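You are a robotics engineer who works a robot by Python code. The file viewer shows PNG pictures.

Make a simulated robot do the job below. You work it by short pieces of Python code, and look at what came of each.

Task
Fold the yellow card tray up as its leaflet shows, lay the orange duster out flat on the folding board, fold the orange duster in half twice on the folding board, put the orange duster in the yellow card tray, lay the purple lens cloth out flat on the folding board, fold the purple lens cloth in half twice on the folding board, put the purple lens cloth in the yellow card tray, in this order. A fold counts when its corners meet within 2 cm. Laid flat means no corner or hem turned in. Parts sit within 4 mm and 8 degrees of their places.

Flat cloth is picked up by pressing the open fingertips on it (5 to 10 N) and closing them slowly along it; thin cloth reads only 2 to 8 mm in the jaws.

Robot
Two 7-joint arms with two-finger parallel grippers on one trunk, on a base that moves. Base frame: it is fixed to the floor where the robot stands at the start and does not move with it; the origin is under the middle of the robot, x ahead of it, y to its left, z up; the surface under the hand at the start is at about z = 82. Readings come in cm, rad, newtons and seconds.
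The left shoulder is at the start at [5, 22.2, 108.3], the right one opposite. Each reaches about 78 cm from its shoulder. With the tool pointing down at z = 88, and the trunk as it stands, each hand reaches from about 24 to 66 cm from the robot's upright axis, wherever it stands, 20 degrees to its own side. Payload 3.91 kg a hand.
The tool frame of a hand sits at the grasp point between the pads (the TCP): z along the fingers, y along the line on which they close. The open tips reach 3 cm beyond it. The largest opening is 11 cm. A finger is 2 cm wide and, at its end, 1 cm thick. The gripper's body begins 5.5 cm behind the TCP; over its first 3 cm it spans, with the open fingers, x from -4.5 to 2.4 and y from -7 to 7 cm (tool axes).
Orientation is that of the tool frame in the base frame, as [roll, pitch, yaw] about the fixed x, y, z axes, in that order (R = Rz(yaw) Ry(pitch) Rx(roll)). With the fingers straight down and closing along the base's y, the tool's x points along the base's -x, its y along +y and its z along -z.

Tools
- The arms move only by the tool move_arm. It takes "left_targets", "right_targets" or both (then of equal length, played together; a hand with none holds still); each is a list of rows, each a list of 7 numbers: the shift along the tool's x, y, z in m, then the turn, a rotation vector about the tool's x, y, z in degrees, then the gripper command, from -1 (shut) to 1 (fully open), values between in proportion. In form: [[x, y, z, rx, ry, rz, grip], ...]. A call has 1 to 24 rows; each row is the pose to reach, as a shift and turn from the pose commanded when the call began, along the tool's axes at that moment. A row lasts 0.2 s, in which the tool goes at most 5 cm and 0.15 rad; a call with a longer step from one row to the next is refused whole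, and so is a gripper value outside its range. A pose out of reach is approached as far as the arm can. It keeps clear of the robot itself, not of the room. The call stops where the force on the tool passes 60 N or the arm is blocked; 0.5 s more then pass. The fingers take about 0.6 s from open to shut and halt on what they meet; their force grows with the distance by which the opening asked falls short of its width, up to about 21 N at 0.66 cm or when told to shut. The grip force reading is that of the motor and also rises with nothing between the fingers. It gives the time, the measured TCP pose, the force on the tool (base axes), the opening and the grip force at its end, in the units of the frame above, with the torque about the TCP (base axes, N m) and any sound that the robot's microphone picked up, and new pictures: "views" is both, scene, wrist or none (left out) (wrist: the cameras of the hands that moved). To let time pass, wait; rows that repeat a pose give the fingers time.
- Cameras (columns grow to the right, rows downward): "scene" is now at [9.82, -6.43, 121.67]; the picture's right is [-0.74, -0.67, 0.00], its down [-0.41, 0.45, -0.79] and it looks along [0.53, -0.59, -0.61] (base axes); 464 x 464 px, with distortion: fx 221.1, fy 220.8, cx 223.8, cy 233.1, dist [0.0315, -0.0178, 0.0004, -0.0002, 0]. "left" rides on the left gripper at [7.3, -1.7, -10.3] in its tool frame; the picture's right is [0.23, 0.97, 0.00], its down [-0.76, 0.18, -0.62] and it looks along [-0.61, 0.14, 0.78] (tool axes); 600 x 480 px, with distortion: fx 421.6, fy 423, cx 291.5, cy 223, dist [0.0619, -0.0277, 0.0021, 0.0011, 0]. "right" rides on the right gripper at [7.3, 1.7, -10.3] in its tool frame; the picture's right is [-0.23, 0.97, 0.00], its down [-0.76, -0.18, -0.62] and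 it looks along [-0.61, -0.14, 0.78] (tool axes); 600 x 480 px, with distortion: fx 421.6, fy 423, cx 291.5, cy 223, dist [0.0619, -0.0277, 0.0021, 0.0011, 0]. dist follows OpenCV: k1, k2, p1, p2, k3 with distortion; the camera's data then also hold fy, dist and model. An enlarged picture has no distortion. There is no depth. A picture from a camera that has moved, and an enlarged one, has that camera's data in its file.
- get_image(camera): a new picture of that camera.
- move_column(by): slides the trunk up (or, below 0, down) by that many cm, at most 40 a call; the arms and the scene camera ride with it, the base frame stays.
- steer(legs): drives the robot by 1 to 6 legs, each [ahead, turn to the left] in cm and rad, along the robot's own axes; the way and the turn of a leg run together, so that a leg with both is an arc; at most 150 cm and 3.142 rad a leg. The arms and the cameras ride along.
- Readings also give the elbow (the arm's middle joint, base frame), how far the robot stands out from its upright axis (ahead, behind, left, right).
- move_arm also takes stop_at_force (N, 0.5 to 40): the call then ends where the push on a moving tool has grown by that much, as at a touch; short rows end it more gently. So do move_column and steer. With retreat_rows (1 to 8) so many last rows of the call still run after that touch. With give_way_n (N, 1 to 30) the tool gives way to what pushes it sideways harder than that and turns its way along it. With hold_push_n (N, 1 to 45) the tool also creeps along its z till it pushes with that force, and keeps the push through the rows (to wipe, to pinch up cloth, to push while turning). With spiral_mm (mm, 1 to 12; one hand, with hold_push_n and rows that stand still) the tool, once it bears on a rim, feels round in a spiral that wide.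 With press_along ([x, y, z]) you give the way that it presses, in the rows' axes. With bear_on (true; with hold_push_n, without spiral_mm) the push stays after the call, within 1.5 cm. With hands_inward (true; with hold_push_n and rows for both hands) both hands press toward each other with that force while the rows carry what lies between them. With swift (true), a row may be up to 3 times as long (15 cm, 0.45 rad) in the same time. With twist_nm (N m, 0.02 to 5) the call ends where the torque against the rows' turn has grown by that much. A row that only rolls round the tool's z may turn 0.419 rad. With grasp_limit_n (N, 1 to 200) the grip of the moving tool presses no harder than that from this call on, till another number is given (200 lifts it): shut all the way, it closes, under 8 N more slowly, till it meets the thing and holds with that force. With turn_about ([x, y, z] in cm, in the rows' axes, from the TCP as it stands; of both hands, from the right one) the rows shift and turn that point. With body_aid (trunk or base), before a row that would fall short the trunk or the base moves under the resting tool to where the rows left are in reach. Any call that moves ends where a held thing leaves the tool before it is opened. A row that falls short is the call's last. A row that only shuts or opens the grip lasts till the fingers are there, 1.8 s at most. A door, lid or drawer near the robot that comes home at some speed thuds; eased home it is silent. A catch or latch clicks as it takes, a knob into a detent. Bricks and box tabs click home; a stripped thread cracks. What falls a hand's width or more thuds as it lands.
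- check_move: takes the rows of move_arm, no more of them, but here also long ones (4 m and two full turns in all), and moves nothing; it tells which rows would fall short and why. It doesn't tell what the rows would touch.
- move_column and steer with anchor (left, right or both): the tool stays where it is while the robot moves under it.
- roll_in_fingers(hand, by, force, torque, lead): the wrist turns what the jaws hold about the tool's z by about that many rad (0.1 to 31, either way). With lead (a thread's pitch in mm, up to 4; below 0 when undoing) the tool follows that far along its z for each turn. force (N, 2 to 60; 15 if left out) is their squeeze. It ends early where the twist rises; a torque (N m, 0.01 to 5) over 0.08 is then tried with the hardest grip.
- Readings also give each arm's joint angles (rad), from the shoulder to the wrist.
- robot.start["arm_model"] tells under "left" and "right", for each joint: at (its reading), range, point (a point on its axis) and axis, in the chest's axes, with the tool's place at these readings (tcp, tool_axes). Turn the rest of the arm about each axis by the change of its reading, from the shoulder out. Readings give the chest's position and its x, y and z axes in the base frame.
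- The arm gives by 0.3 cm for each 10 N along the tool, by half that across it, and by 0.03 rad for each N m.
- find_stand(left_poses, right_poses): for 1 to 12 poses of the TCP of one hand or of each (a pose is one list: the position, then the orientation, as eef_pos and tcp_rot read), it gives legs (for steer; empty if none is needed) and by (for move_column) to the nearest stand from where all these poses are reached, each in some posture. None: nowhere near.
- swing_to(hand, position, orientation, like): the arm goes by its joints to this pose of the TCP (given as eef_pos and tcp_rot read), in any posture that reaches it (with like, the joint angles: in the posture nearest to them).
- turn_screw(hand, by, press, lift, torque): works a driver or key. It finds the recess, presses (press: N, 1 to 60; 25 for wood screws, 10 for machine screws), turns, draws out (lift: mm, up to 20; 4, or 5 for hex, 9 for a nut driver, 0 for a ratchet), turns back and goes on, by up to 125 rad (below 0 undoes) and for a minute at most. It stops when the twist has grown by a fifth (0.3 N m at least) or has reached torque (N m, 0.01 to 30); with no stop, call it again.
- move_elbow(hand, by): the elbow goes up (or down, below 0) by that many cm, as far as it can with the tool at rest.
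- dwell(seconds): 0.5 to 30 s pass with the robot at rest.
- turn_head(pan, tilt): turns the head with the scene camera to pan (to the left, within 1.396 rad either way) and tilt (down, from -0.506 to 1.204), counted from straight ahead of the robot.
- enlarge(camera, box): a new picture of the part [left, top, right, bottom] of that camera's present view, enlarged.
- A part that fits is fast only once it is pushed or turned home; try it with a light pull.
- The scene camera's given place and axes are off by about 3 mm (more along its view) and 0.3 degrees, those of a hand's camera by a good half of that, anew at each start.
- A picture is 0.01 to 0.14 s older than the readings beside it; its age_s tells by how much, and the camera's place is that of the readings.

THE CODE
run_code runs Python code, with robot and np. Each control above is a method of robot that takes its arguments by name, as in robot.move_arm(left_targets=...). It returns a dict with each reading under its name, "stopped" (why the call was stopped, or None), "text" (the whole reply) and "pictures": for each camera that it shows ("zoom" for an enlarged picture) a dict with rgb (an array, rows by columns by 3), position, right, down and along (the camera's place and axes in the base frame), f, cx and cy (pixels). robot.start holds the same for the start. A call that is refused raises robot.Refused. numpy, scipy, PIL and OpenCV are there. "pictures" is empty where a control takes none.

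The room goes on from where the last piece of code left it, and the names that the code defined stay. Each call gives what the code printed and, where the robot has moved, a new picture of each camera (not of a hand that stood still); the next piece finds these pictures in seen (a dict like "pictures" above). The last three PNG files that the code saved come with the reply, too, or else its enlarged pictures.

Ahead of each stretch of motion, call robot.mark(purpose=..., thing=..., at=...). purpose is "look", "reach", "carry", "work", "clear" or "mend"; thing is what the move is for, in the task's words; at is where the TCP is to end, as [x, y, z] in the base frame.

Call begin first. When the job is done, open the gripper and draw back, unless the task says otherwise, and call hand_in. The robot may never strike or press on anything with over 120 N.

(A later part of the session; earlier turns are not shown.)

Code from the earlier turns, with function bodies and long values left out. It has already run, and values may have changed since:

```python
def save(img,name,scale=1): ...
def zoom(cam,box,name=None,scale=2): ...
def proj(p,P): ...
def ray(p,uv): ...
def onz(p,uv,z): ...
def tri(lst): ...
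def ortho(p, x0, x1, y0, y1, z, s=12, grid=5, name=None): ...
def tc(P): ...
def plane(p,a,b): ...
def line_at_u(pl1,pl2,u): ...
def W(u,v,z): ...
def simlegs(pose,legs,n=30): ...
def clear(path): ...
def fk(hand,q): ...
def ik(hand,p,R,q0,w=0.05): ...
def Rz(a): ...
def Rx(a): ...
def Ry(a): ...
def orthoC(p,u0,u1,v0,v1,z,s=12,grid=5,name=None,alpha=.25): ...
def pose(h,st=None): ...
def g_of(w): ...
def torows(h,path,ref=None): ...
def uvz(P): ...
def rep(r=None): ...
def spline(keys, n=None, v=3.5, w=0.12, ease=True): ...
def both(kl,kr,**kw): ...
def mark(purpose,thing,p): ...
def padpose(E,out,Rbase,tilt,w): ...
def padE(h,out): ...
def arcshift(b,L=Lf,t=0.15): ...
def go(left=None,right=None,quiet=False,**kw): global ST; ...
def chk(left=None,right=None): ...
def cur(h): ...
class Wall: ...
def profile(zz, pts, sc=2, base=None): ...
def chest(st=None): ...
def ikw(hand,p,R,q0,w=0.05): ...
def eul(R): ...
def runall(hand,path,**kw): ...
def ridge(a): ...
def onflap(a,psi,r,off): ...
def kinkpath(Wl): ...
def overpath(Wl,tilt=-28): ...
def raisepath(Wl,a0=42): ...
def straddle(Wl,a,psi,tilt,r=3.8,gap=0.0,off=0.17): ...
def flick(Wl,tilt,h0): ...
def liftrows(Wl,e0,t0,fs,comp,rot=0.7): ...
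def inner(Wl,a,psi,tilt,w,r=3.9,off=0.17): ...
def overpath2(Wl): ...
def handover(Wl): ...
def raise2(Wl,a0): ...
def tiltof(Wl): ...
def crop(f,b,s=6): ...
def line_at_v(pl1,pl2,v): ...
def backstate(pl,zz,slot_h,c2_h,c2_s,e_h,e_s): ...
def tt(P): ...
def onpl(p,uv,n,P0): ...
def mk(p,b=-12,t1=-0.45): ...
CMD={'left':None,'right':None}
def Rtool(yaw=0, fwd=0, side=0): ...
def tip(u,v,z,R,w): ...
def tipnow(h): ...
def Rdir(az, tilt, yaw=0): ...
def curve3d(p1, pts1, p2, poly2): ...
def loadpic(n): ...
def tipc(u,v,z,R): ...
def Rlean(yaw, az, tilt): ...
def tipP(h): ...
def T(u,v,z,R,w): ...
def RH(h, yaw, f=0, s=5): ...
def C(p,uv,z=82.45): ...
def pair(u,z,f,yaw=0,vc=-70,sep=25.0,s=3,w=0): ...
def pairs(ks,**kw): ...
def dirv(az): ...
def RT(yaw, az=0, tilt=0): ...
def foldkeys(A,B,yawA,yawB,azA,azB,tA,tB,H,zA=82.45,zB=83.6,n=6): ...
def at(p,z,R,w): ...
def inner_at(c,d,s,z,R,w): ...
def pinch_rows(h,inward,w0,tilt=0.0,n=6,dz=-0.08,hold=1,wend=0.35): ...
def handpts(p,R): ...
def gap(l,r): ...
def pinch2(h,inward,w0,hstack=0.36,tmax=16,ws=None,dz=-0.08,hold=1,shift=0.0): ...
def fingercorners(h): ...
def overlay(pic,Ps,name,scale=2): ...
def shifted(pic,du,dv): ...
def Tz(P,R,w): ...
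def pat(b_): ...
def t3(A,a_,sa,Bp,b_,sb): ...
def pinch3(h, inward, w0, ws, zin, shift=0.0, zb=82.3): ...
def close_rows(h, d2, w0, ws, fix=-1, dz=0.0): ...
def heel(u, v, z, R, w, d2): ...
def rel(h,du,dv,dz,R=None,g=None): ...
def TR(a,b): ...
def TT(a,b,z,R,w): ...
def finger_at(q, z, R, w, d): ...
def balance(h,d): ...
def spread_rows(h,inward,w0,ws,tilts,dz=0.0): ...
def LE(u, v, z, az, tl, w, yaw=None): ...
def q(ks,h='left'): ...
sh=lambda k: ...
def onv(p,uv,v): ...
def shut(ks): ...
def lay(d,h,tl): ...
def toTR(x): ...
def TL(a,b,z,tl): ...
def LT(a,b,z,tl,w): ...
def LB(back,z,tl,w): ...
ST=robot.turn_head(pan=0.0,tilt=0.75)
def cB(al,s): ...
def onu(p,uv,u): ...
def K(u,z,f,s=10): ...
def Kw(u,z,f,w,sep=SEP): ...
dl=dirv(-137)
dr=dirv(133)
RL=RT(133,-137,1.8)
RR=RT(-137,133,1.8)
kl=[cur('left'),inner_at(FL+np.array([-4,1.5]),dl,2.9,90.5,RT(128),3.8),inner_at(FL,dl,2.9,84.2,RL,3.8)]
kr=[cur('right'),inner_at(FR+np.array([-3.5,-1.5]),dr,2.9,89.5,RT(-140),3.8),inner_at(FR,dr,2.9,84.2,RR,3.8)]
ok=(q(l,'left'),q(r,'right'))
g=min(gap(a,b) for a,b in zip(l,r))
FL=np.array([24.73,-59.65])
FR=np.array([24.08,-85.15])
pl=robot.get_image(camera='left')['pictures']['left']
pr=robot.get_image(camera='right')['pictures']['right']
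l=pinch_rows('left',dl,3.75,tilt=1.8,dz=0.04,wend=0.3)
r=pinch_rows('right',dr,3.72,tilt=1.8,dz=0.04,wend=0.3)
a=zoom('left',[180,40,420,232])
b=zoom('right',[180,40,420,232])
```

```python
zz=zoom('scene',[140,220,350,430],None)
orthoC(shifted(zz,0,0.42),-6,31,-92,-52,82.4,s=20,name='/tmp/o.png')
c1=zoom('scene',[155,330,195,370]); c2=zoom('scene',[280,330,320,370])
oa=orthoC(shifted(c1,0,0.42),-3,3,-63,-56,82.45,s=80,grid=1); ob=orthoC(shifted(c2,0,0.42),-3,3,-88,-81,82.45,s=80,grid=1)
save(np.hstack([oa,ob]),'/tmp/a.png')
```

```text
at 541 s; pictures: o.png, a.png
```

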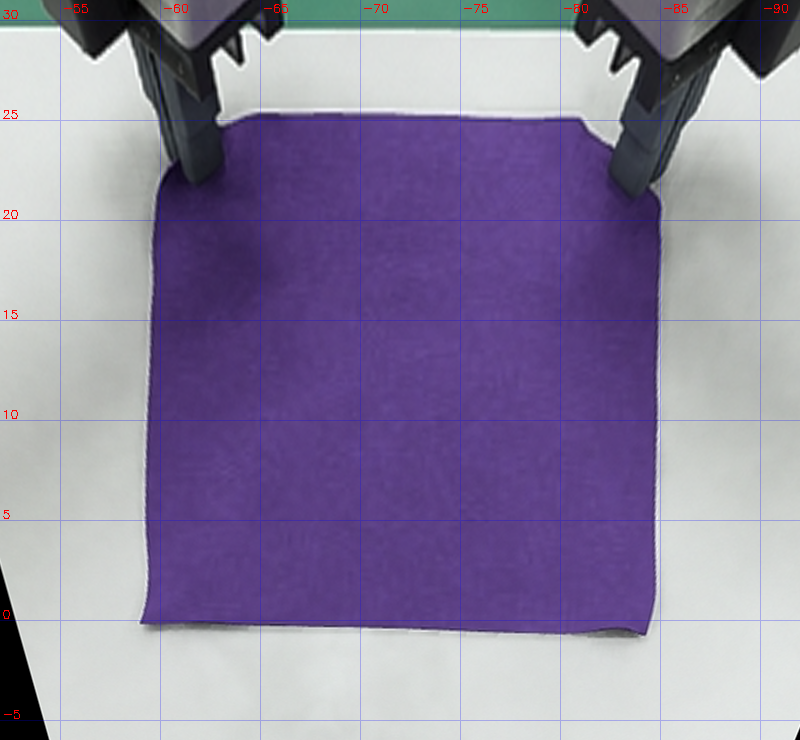

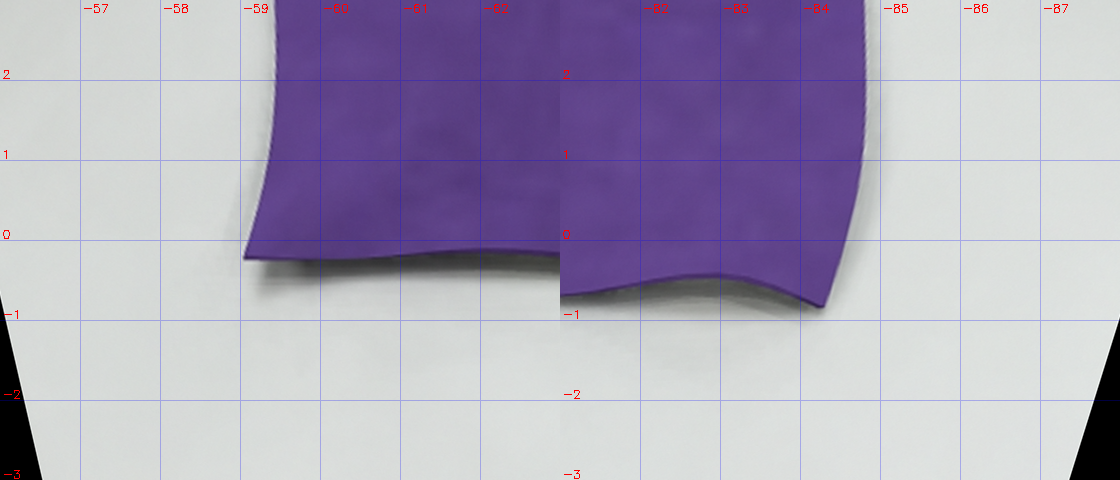

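```python
Al=tipnow('left')[:2]; Ar=tipnow('right')[:2]
Bl=np.array([1.2,-60.8]); Br=np.array([0.7,-82.7])
kl=foldkeys(Al,Bl,133,44,-137,-46,3.6,27,7.6,zB=84.3)
kr=foldkeys(Ar,Br,-137,-46,133,44,3.6,27,7.6,zB=84.3)
l,r=both([cur('left')]+kl,[cur('right')]+kr,v=2.2,w=0.12)
l,r=shut(l),shut(r)
ok=(q(l,'left'),q(r,'right')); gs=[round(gap(a,b),1) for a,b in zip(l,r)]; print(len(l),ok,gs)
print([round(np.linalg.norm((a[0]+3*a[1][:,2])-(b[0]+3*b[1][:,2])),2) for a,b in zip(l,r)])
```

```text
18 ('OK', 'OK') [np.float64(3.4), np.float64(3.2), np.float64(3.2), np.float64(3.3), np.float64(3.5), np.float64(4.1), np.float64(4.8), np.float64(5.7), np.float64(6.9), np.float64(6.9), np.float64(6.9), np.float64(7.1), np.float64(7.4), np.float64(8.0), np.float64(8.5), np.float64(9.1), np.float64(9.8), np.float64(10.4)]
[np.float64(21.85), np.float64(21.83), np.float64(21.8), np.float64(21.77), np.float64(21.78), np.float64(21.79), np.float64(21.81), np.float64(21.83), np.float64(21.83), np.float64(21.85), np.float64(21.86), np.float64(21.88), np.float64(21.89), np.float64(21.89), np.float64(21.9), np.float64(21.91), np.float64(21.91), np.float64(21.91)]
at 541 s; pictures: scene
```

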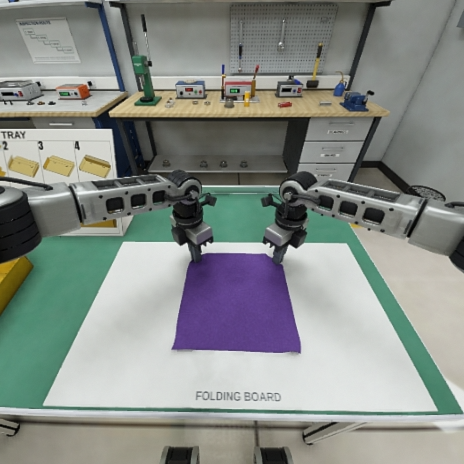

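```python
if ok==('OK','OK') and min(gs)>2.5:
    mark('work','fold the purple lens cloth in half',l[-1][0])
    go(l,r,grasp_limit_n=200)
    pl=robot.get_image(camera='left')['pictures']['left']; pr=robot.get_image(camera='right')['pictures']['right']
    oa=orthoC(pl,-4,6,-66,-56,82.5,s=60,grid=1); ob=orthoC(pr,-4,6,-88,-78,82.5,s=60,grid=1)
    save(np.hstack([oa,ob]),'/tmp/a.png')
    zz=zoom('scene',[140,220,350,430],None)
    orthoC(shifted(zz,0,0.42),-6,20,-92,-52,82.5,s=25,name='/tmp/o.png')
    print(tipnow('left'),tipnow('right'))
```

```text
t 544.8 stopped None
  left uvz [ 6.000e-02 -5.990e+01  8.651e+01] rot [-25.8 -10.1  42.9] F [ 1.  -1.   0.6] T [-0.01 -0.02  0.02] open 0.21 gf 14.3
  right uvz [ -0.19 -83.59  86.36] rot [ 25.3 -10.6 -44.9] F [ 0.5 -0.3  1. ] T [-0.    0.01 -0.05] open 0.16 gf 19.1
   ["left joints allow a turn about the tool's z of: [2.967, -4.887]", "right joints allow a turn about the tool's z of: [5.061, -2.793]"]
[  1.   -60.89  83.84] [  0.77 -82.65  83.68]
at 545 s; pictures: scene, right, left, a.png, o.png
```

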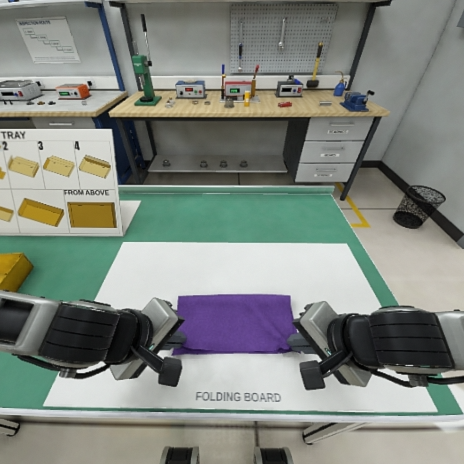

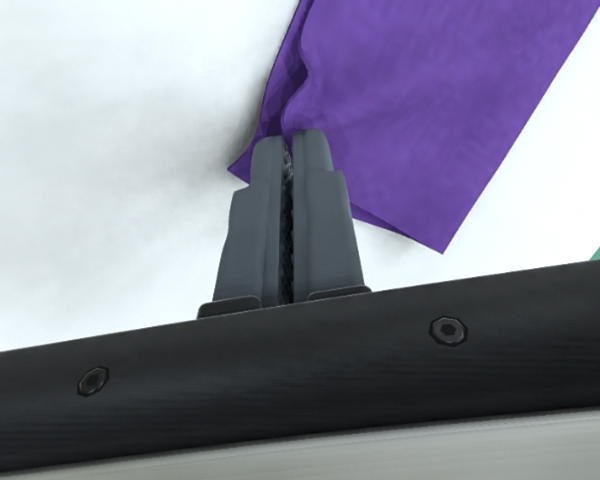

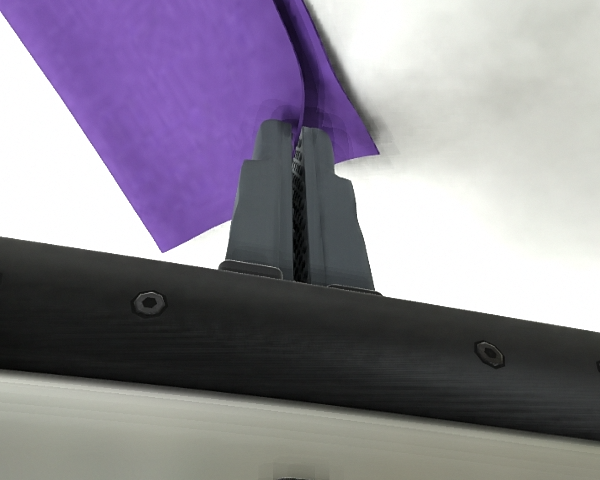

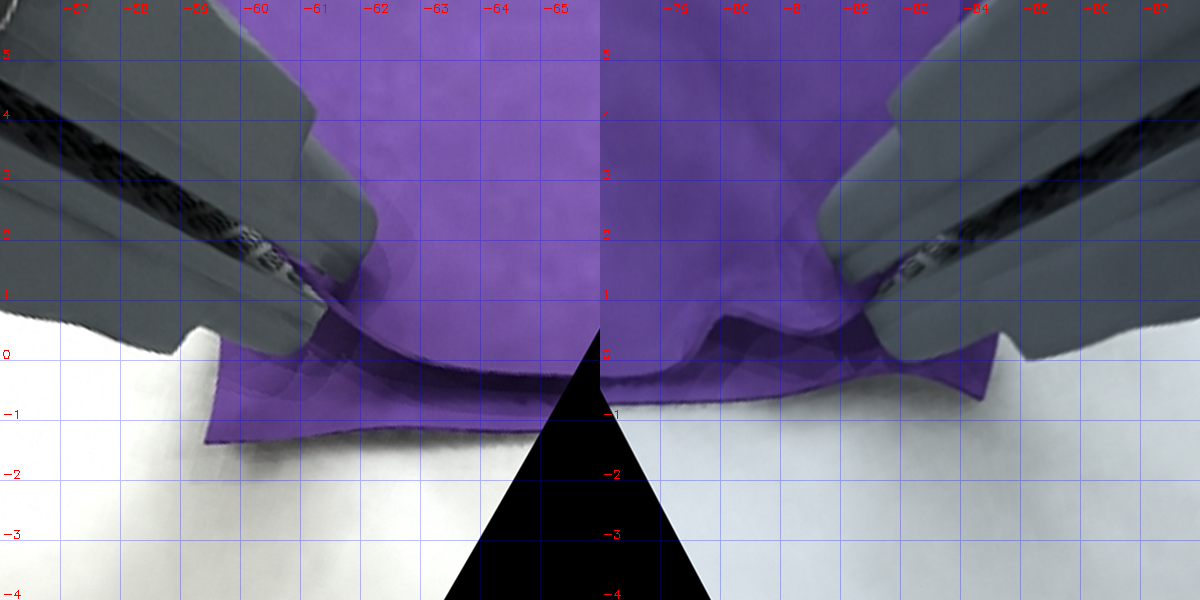

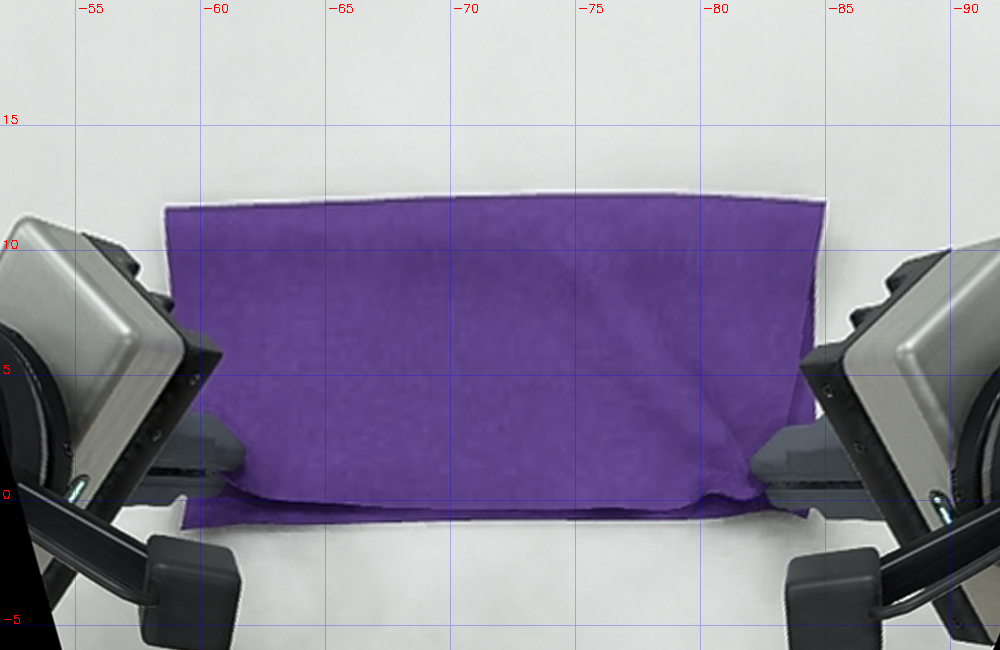

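```python
Bl=np.array([0.55,-60.85]); Br=np.array([0.7,-82.95])
RLb=RT(44,-46,27); RRb=RT(-46,44,27)
l=[at(np.array([0.85,-60.82]),84.0,RLb,0),at(Bl,83.75,RLb,0)]; r=[at(np.array([0.7,-82.8]),84.0,RRb,0),at(Br,83.85,RRb,0)]
l,r=shut(l),shut(r)
ol=dirv(134); orr=dirv(-136)
kl=[at(Bl,83.75,RLb,0.2),at(Bl+0.9*ol,83.95,RLb,1.6),at(Bl+1.9*ol,84.8,RT(44,-46,23),2.6),at(Bl+2.2*ol,88,RT(50,-46,14),3.4),T(5,-56,95,RT(80,-90,5),3.8)]
kr=[at(Br,83.85,RRb,0.2),at(Br+0.9*orr,84.05,RRb,1.6),at(Br+1.9*orr,84.9,RT(-46,44,23),2.6),at(Br+2.2*orr,88,RT(-40,44,14),3.4),T(-0.5,-88,92,RT(-15,90,3),3.8)]
l2,r2=both(kl,kr,v=2.0)
L=l+l2; R_=r+r2
ok=(q(L,'left'),q(R_,'right')); g=min(gap(a,b) for a,b in zip(L,R_)); print(len(L),ok,g)
if ok==('OK','OK') and g>4 and len(L)<=24:
    go(l,r,grasp_limit_n=200)
    mark('clear','purple lens cloth',l2[-1][0])
    go(l2,r2)
    zz=zoom('scene',[150,260,330,380],None)
    orthoC(shifted(zz,0,0.42),-6,16,-90,-54,82.5,s=30,name='/tmp/o.png')
    c1=zoom('scene',[155,330,195,370]); c2=zoom('scene',[280,330,320,370])
    save(np.hstack([c1['rgb'],c2['rgb']]),'/tmp/a.png',1.4)
```

```text
13 ('left hand would fall short: row 4, 5 (row 4: joint 4 at its end (1 is at the shoulder); short by 0.9 cm and 0.035 rad; another posture of the arm reac', 'right hand would fall short: row 3, 4, 5, 6, 7, 8, 9 (row 3: joint 4 at its end (1 is at the shoulder); short by 0.6 cm and 0.0 rad; another posture o') 10.32624721313504
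at 545 s; pictures: scene
```

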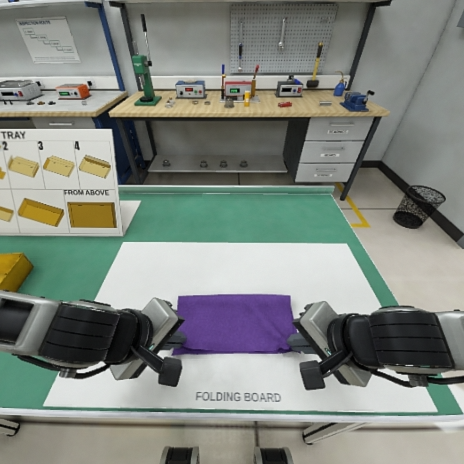

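```python
RLb=RT(44,-46,25); RRb=RT(-46,44,24.5)
l=[at(np.array([0.85,-60.82]),84.0,RT(44,-46,26),0),at(Bl,83.7,RLb,0)]; r=[at(np.array([0.7,-82.8]),84.0,RT(-46,44,26),0),at(Br,83.8,RRb,0)]
l,r=shut(l),shut(r)
kl=[at(Bl,83.7,RLb,0.2),at(Bl+0.9*ol,83.8,RT(44,-46,22),1.6),at(Bl+1.9*ol,84.5,RT(44,-46,16),2.6),at(Bl+2.2*ol,87.5,RT(50,-46,7),3.4),T(5,-56,95,RT(80,-90,5),3.8)]
kr=[at(Br,83.8,RRb,0.2),at(Br+0.9*orr,83.9,RT(-46,44,21),1.6),at(Br+1.9*orr,84.6,RT(-46,44,14),2.6),at(Br+2.2*orr,87.5,RT(-40,44,5),3.4),T(0.5,-88,92,RT(-15,180,3),3.8)]
l2,r2=both(kl,kr,v=2.0,w=0.1)
L=l+l2; R_=r+r2
ok=(q(L,'left'),q(R_,'right')); g=min(gap(a,b) for a,b in zip(L,R_)); print(len(L),ok,g)
if ok==('OK','OK') and g>4 and len(L)<=24:
    go(l,r,grasp_limit_n=200)
    mark('clear','purple lens cloth',l2[-1][0])
    go(l2,r2)
    zz=zoom('scene',[150,260,330,380],None)
    orthoC(shifted(zz,0,0.42),-6,16,-90,-54,82.5,s=30,name='/tmp/o.png')
    c1=zoom('scene',[155,330,195,370]); c2=zoom('scene',[280,330,320,370])
    save(np.hstack([c1['rgb'],c2['rgb']]),'/tmp/a.png',1.4)
```

```text
14 ('OK', 'OK') 8.004596652081466
t 545.6 stopped None
  left uvz [ -0.33 -59.96  85.98] rot [-23.7  -9.5  43.2] F [0.7 0.2 0. ] T [-0.   -0.03  0.  ] open 0.21 gf 14.9
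  right uvz [ -0.14 -83.71  86.2 ] rot [ 23.   -9.3 -45.2] F [-0.3 -0.2  0.7] T [-0.01 -0.02 -0.04] open 0.16 gf 18.9
   ["left joints allow a turn about the tool's z of: [2.967, -4.712]", "right joints allow a turn about the tool's z of: [4.887, -2.793]"]
t 548.5 stopped None
  left uvz [  5.1  -55.73  97.49] rot [-4.3  3.5 79.7] F [1.6 0.4 0.4] T [-0.03 -0.02  0.02] open 3.77 gf 0.1
  right uvz [  0.68 -87.97  94.62] rot [ -0.4   3.1 -14.7] F [ 0.2 -0.8  0.5] T [0.05 0.   0.01] open 3.8 gf 0.1
   ["left joints allow a turn about the tool's z of: [2.618, -3.316]", "right joints allow a turn about the tool's z of: [4.538, -1.396]"]
at 549 s; pictures: scene, right, left, o.png, a.png
```

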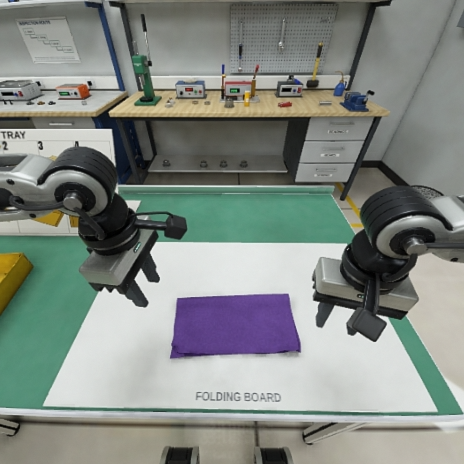

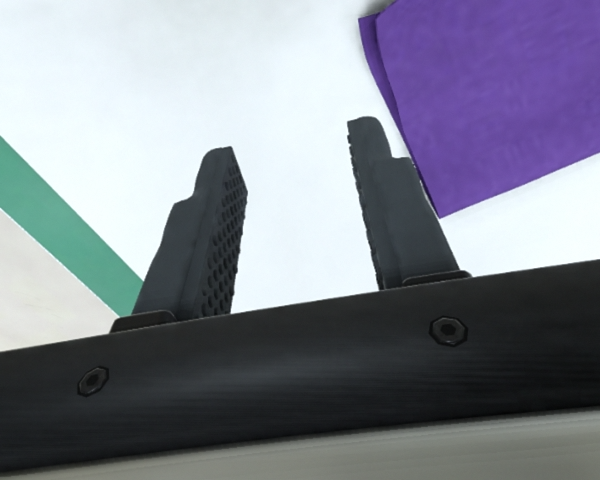

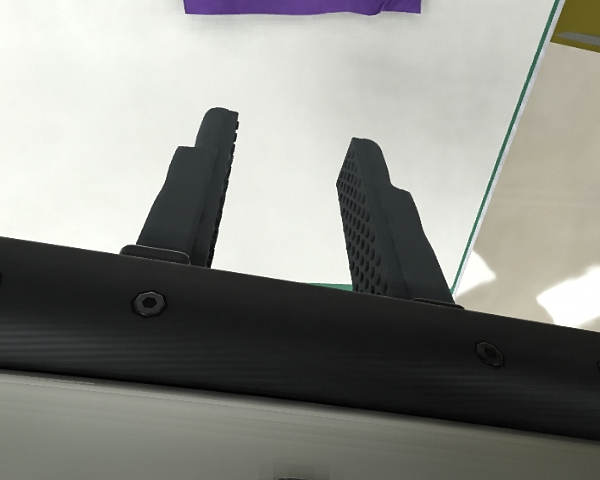

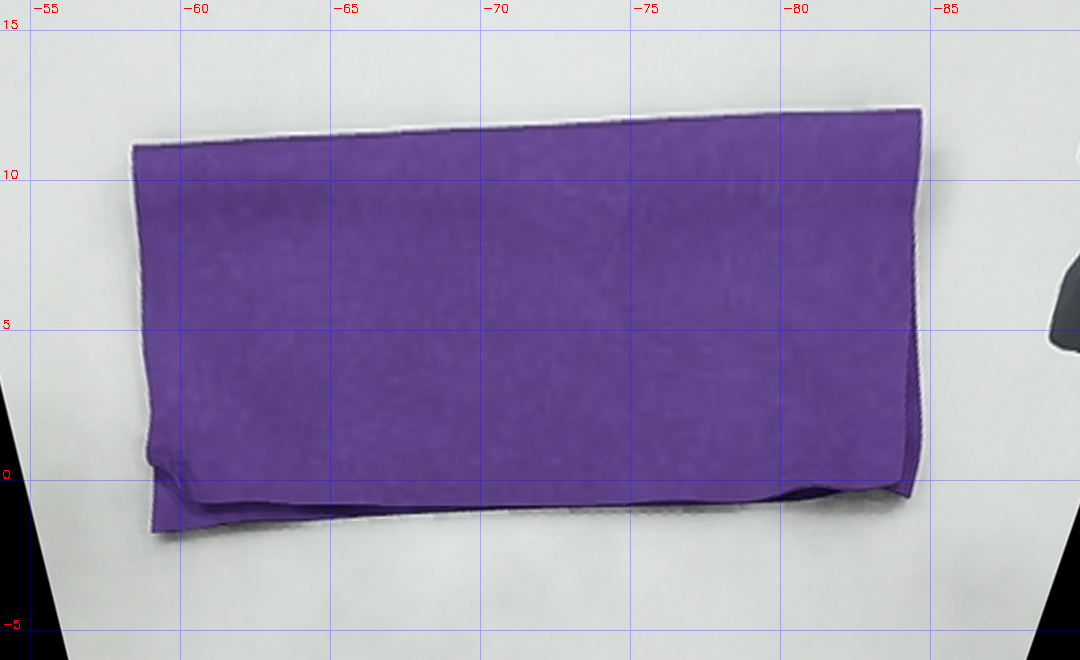

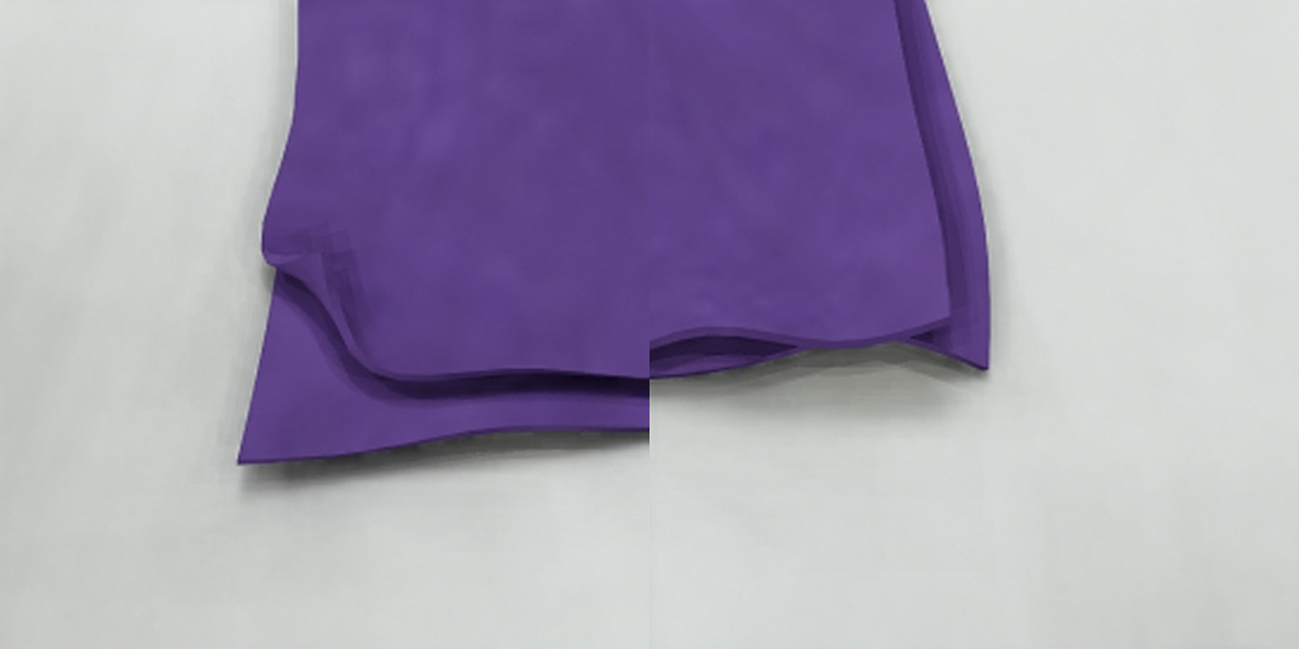

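```python
a=zoom('left',[340,0,440,80]); save(a['rgb'],'/tmp/b.png',1.5); print(a['rgb'].shape)
save(c1['rgb'],'/tmp/a.png',2)
```

```text
(479, 600, 3)
at 549 s; pictures: b.png, a.png
```

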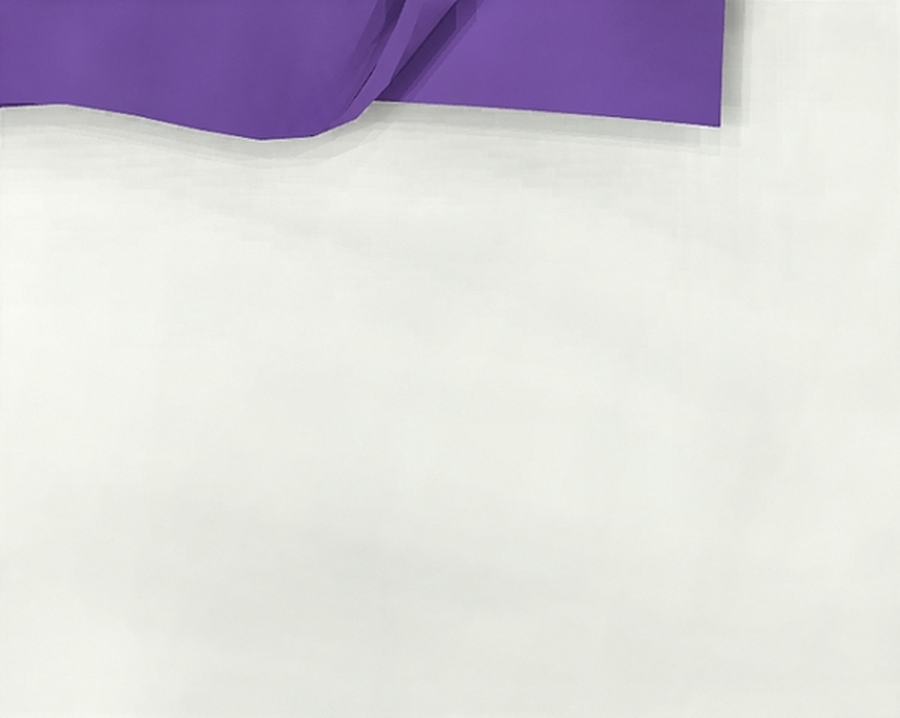

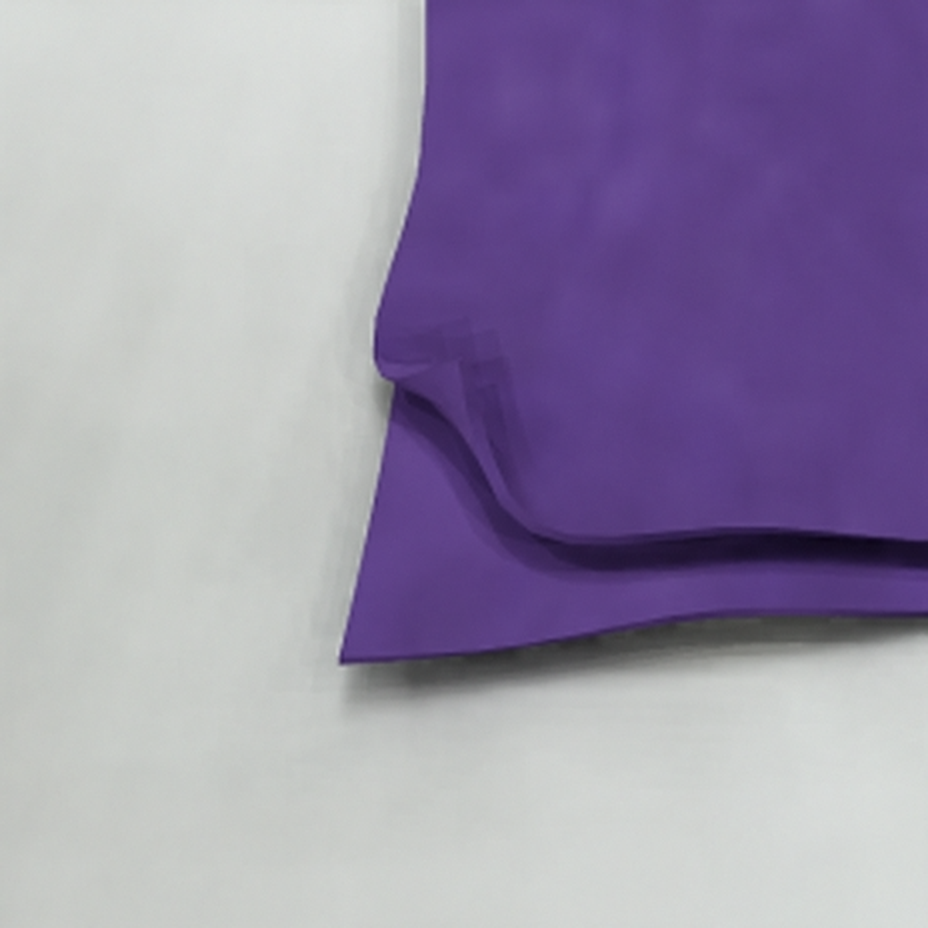

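```python
hg=np.array([-0.1,-59.95]); d=dirv(-45); R=RT(125)
ks=[cur('left'),at(hg+3.0*d+np.array([1.0,1.0]),89,RT(112),1.0),at(hg+2.4*d,85.0,R,0.0),at(hg+1.8*d,83.9,R,0.0)]
l=spline(ks,v=2.5,w=0.135)
l2=[at(hg+s*d,z,R,0.0) for s,z in [(1.1,83.7),(0.5,83.55),(0.0,83.35),(-0.35,83.1),(-0.55,82.85),(-0.6,82.65),(-0.6,82.65)]]
ok=q(l+l2,'left'); g=min(gap(a_,cur('right')) for a_ in l+l2); print(len(l),ok,g)
if ok=='OK' and g>3:
    mark('mend','upright corner of the purple lens cloth',l2[-1][0])
    go(l+l2,None)
    print(tipnow('left'))
    a=zoom('left',[170,30,410,222],'/tmp/a.png',1.3)
```

```text
9 OK 9.292481183335788
t 551.8 stopped None
  left uvz [ -0.47 -59.54  85.61] rot [ -0.4   0.3 124.6] F [ 1.3 -1.2  8. ] T [-0.06 -0.05  0.03] open 0.0 gf 16.0
  right uvz [  0.67 -87.97  94.61] rot [ -0.4   3.1 -14.7] F [-0.   0.1  0.1] T [ 0.01 -0.02  0.01] open 3.8 gf 0.0
   ["left joints allow a turn about the tool's z of: [3.84, -2.618]"]
[ -0.46 -59.56  82.61]
at 552 s; pictures: scene, left, a.png
```

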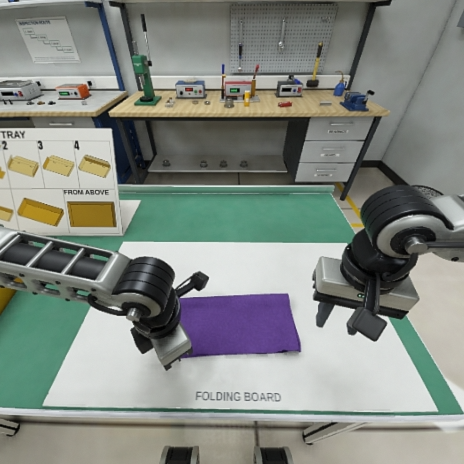

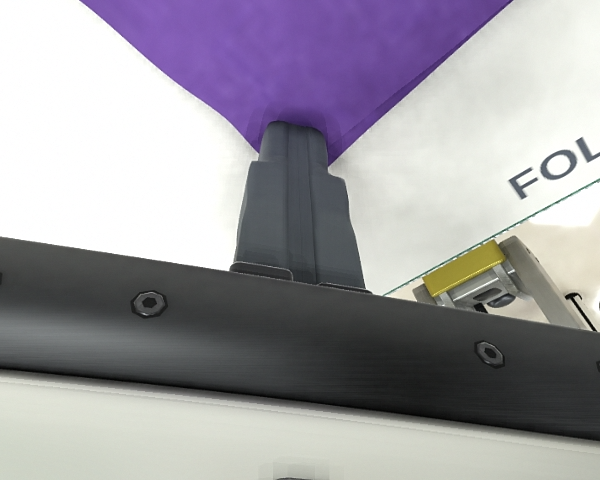

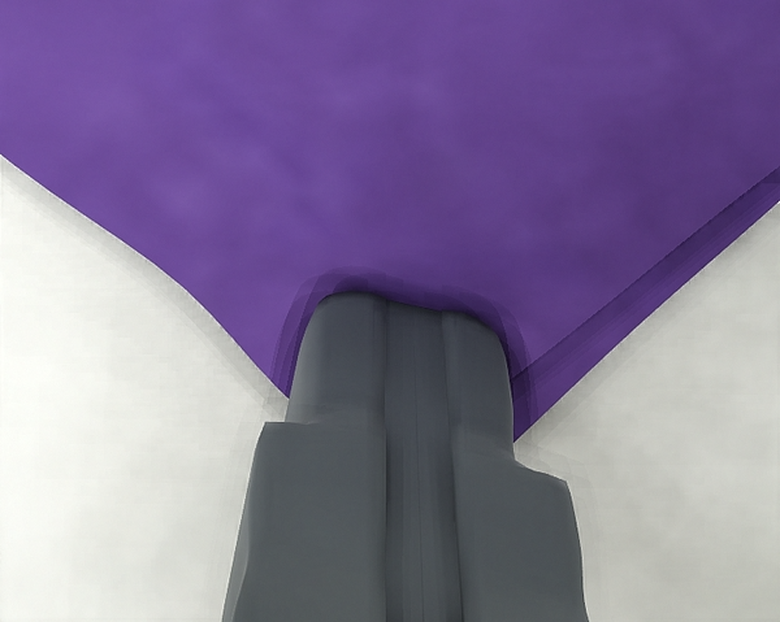

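```python
p=tipnow('left')
ks=[cur('left'),T(p[0],p[1],85,R,0.3),T(6,-63,91,RT(145,180,8),2.5),T(16,-70,94,RT(168,180,18),3.8)]
l=spline(ks,v=3.2,w=0.135)
ok=q(l,'left'); g=min(gap(a_,cur('right')) for a_ in l); print(len(l),ok,g)
if ok=='OK' and g>3:
    mark('reach','purple lens cloth',l[-1][0])
    go(l,None)
    zz=zoom('scene',[150,260,330,380],None)
    orthoC(shifted(zz,0,0.42),-6,16,-90,-54,82.5,s=30,name='/tmp/o.png')
    c1=zoom('scene',[155,330,195,370]); c2=zoom('scene',[280,330,320,370])
    save(np.hstack([c1['rgb'],c2['rgb']]),'/tmp/a.png',1.4)
```

```text
11 OK 9.983580777945736
t 554.7 stopped None
  left uvz [ 17.06 -70.04  96.38] rot [ 26.5   2.7 165.8] F [ 0.6  0.2 -0.2] T [ 0.02  0.01 -0.02] open 3.79 gf 0.1
  right uvz [  0.69 -87.96  94.61] rot [ -0.4   3.1 -14.7] F [ 0.1  0.4 -0.4] T [ 0.02  0.   -0.03] open 3.8 gf 0.0
   ["left joints allow a turn about the tool's z of: [3.84, -2.269]"]
at 555 s; pictures: scene, left, o.png, a.png
```

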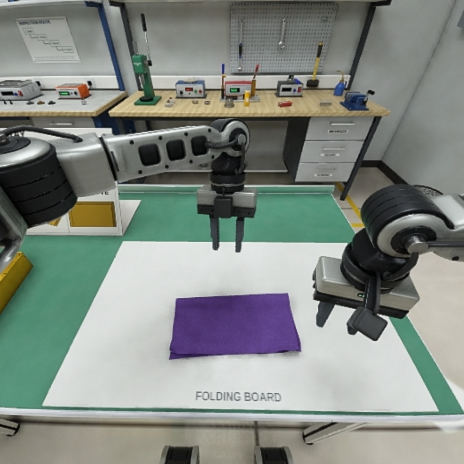

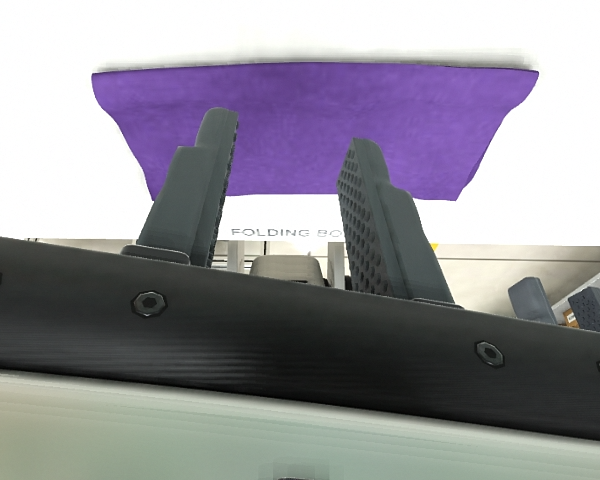

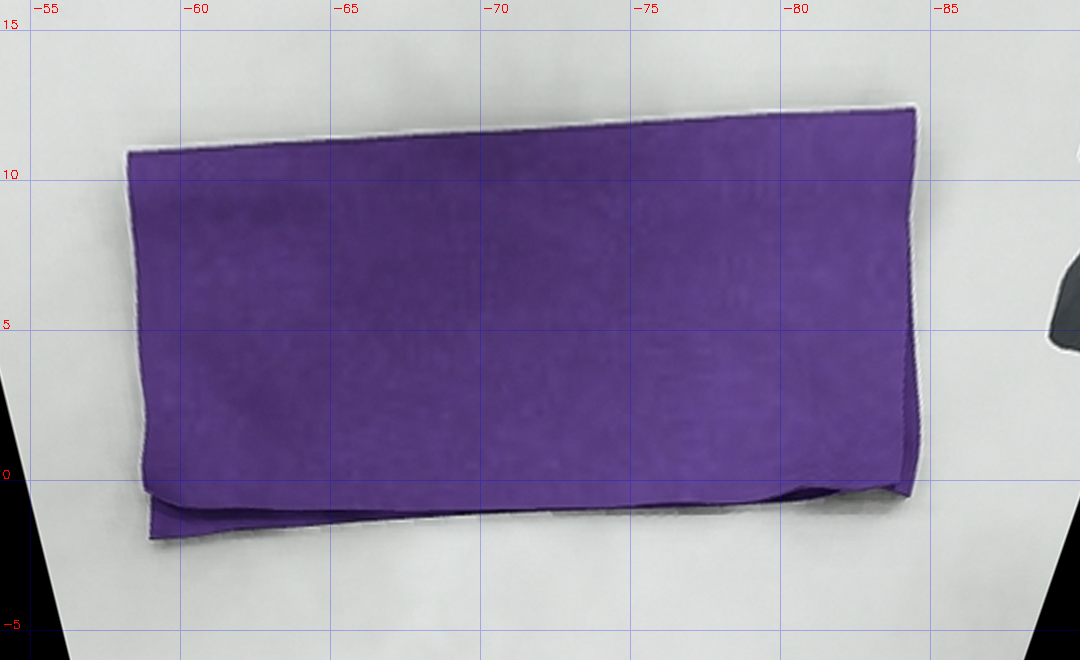

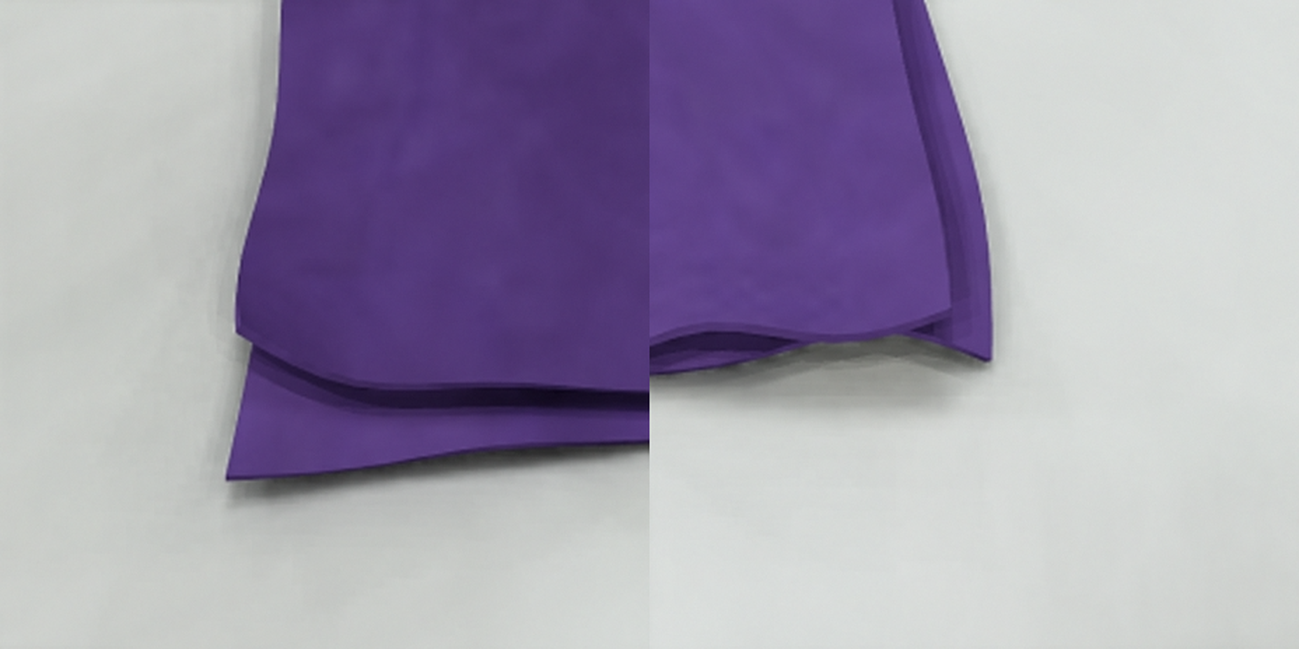

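```python
a=zoom('left',[80,50,200,146]); b=zoom('left',[440,50,560,146]); c=zoom('left',[110,150,190,214]); e=zoom('left',[420,150,500,214])
save(np.vstack([np.hstack([a['rgb'],b['rgb']]),np.hstack([c['rgb'],e['rgb']])]),'/tmp/a.png')
s1=zoom('scene',[160,280,200,320]); s2=zoom('scene',[270,275,310,315])
save(np.hstack([s1['rgb'],s2['rgb']]),'/tmp/b.png')
rr=zoom('right',[330,0,480,120],'/tmp/c.png',1)
```

```text
at 555 s; pictures: a.png, b.png, c.png
```

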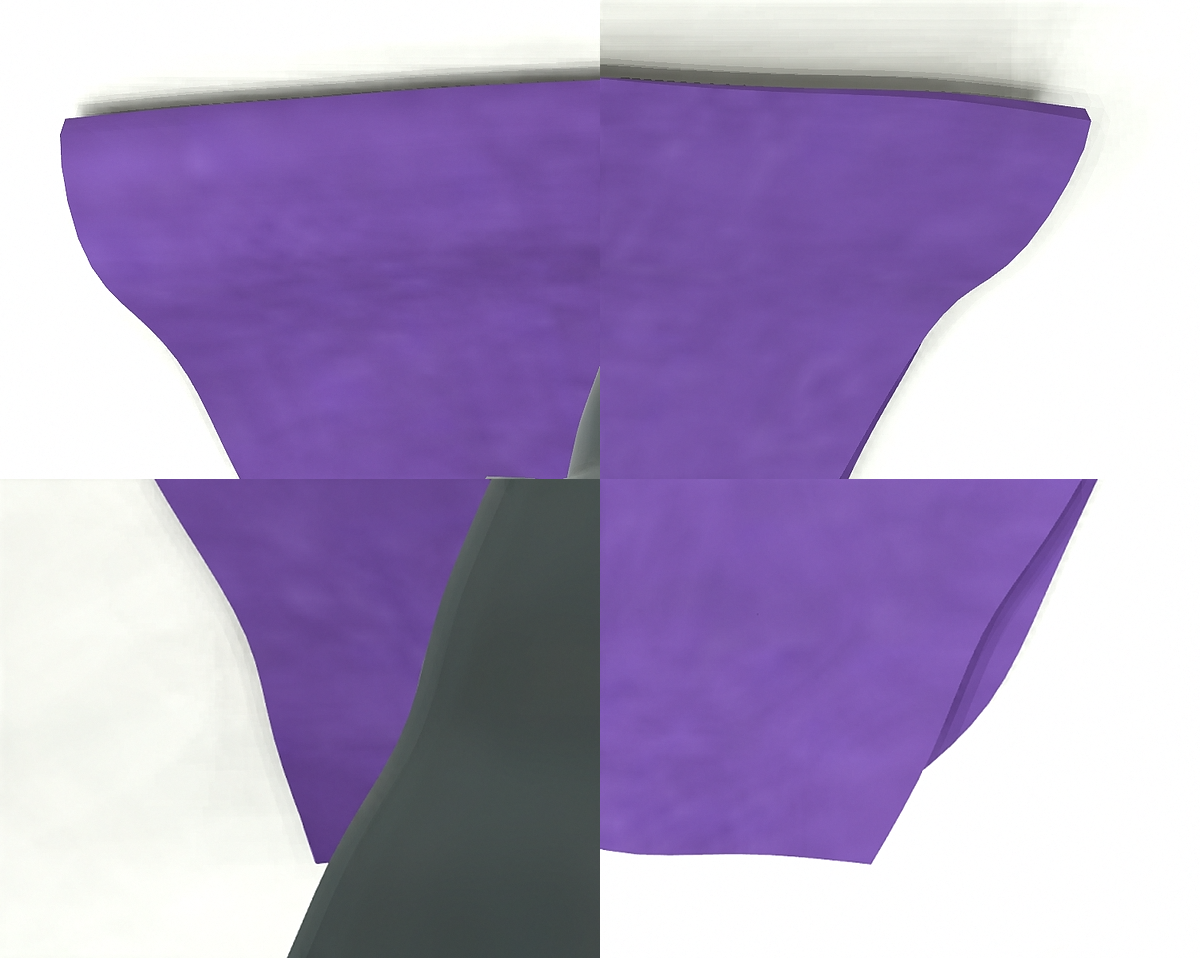

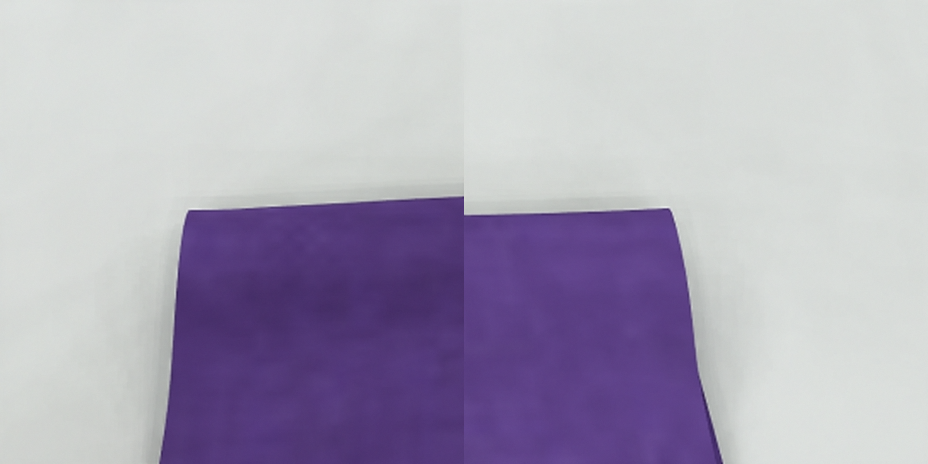

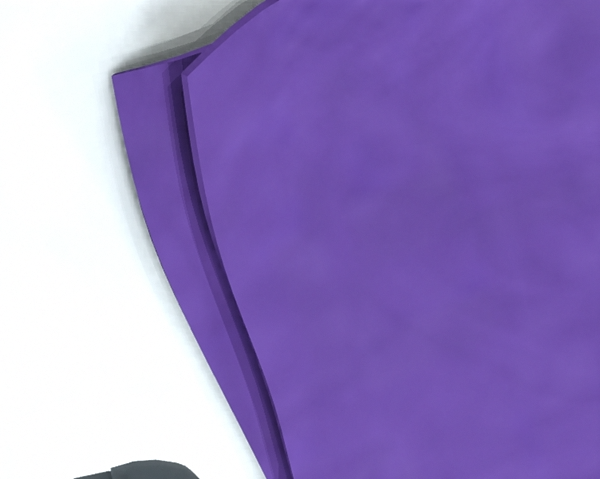

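```python
S=lambda p: shifted(p,0,0.42)
print('upper left tip',t3(S(c1),(237,331),1.4,c,(316,863-479),1))
print('lower left tip',C(S(c1),(227/1.4,479/1.4),82.7))
print('upper right tip',t3(S(c2),(950-650,311),1.4,e,(871-600,863-479),1), t3(rr,(186,76),1,e,(871-600,863-479),1))
print('lower right tip',C(S(c2),((991-650)/1.4,360/1.4),82.4), C(rr,(113,74),82.4))
print('spine left',t3(S(s1),(188,211),1,a,(61,135),1))
print('spine right',t3(S(s2),(670-464,209),1,b,(1090-600,121),1))
for px in [(140,195),(160,260),(200,345),(262,470)]: print(C(rr,px,82.45))
for px in [(195,190),(215,260),(250,350),(290,470)]: print('top',C(rr,px,82.9))
```

```text
upper left tip (array([ -0.78, -59.04,  83.7 ]), 0.08)
lower left tip [ -2.07 -59.07  82.7 ]
upper right tip (array([ -0.43, -83.61,  83.5 ]), 0.07) (array([ -0.26, -83.39,  83.63]), 0.05)
lower right tip [ -0.57 -84.39  82.4 ] [ -0.43 -84.05  82.4 ]
spine left (array([ 10.64, -58.33,  83.  ]), 0.08)
spine right (array([ 11.71, -84.11,  83.45]), 0.11)
[  1.03 -84.3   82.45]
[  1.9  -84.37  82.45]
[  3.18 -84.31  82.45]
[  5.23 -84.18  82.45]
top [  1.17 -83.67  82.9 ]
top [  2.08 -83.76  82.9 ]
top [  3.38 -83.76  82.9 ]
top [  5.19 -83.85  82.9 ]
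at 555 s; pictures: none, as the robot has not moved
```

```python
az=92.6; d2=dirv(az)
def leanR(yaw,leans):
    v=sum(dirv(a)*t for a,t in leans); return RT(yaw,np.degrees(np.arctan2(v[1],v[0])),np.linalg.norm(v))
RL=leanR(az+90,[(az+90,27),(az,2.5)]); RR=leanR(az-90,[(az,2.5),(az-90,1.0)])
cl=np.array([9.6,-84.15]); cr=np.array([0.7,-84.3]); w0=4.0
kl=[cur('left'),inner_at(cl+np.array([3.0,3.0]),d2,2.55,89,leanR(az+87,[(az+90,25)]),w0),inner_at(cl+np.array([0.3,0]),d2,2.55,85.0,RL,w0)]
kr=[cur('right'),inner_at(cr+np.array([-0.3,-1.2]),d2,2.65,88,leanR(az-94,[(az-90,1)]),w0),inner_at(cr,d2,2.65,84.6,RR,w0)]
l,r=both(kl,kr,v=3.0)
ok=(q(l,'left'),q(r,'right')); gs=[round(float(gap(a,b)),1) for a,b in zip(l,r)]; print(len(l),ok,gs)
print(gap(inner_at(cl,d2,2.55,82.9,RL,w0),inner_at(cr,d2,2.65,82.6,RR,w0)))
```

```text
9 ('left hand would fall short: row 9 (row 9: joint 2 at its end (1 is at the shoulder); short by 1.5 cm and 0.017 rad; the last pose is in reach with the', 'OK') [10.7, 10.4, 9.8, 8.9, 7.9, 7.5, 6.6, 5.7, 4.9]
4.641150322282347
at 555 s; pictures: scene
```

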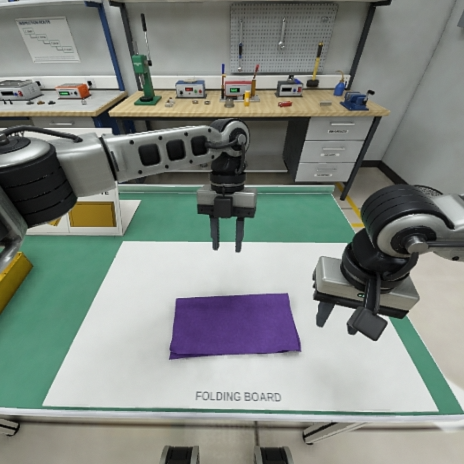

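```python
print(robot.check_move(left_targets=torows('left',l,CMD['left']))['text'])
for ln in (27,23,20,16):
    RLx=leanR(az+90,[(az+90,ln),(az,2.5)])
    kl=[cur('left'),inner_at(cl+np.array([3.0,3.0]),d2,2.55,89,leanR(az+87,[(az+90,ln)]),w0),inner_at(cl,d2,2.55,82.9,RLx,w0)]
    ll=spline(kl,v=3)
    print(ln,q(ll,'left'),round(gap(ll[-1],inner_at(cr,d2,2.65,82.6,RR,w0)),1),round(gap(ll[-1],inner_at(cr,d2,2.65,82.6,leanR(az-90,[(az,2.5),(az-90,7)]),w0)),1))
for ln in (0,10,20,25):
    print(ln,q([T(-0.5,-61,83.8,leanR(3,[(-87,ln),(3,3)]),0)],'right'))
print(ST['left_joint angles'],ST['left_elbow'])
```

```text
left hand would fall short: row 9 (row 9: joint 2 at its end (1 is at the shoulder); short by 1.5 cm and 0.017 rad; the last pose is in reach with the trunk moved by -5.0 cm; with body_aid the robot looks for a place from which the rows are in reach)
27 left hand would fall short: row 8, 9 (row 8: joint 2 at its end (1 is at the shoulder); short by 1.6 cm and 0.017 rad; the last pose is in reach with  4.6 5.6
23 OK 3.9 5.0
20 OK 3.4 4.4
16 OK 2.7 3.7
0 OK
10 OK
20 OK
25 OK
[1.559, 0.099, -1.614, 1.11, -1.293, 1.693, 0.808] [37.96, -73.52, 115.74]
at 555 s; pictures: scene
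```

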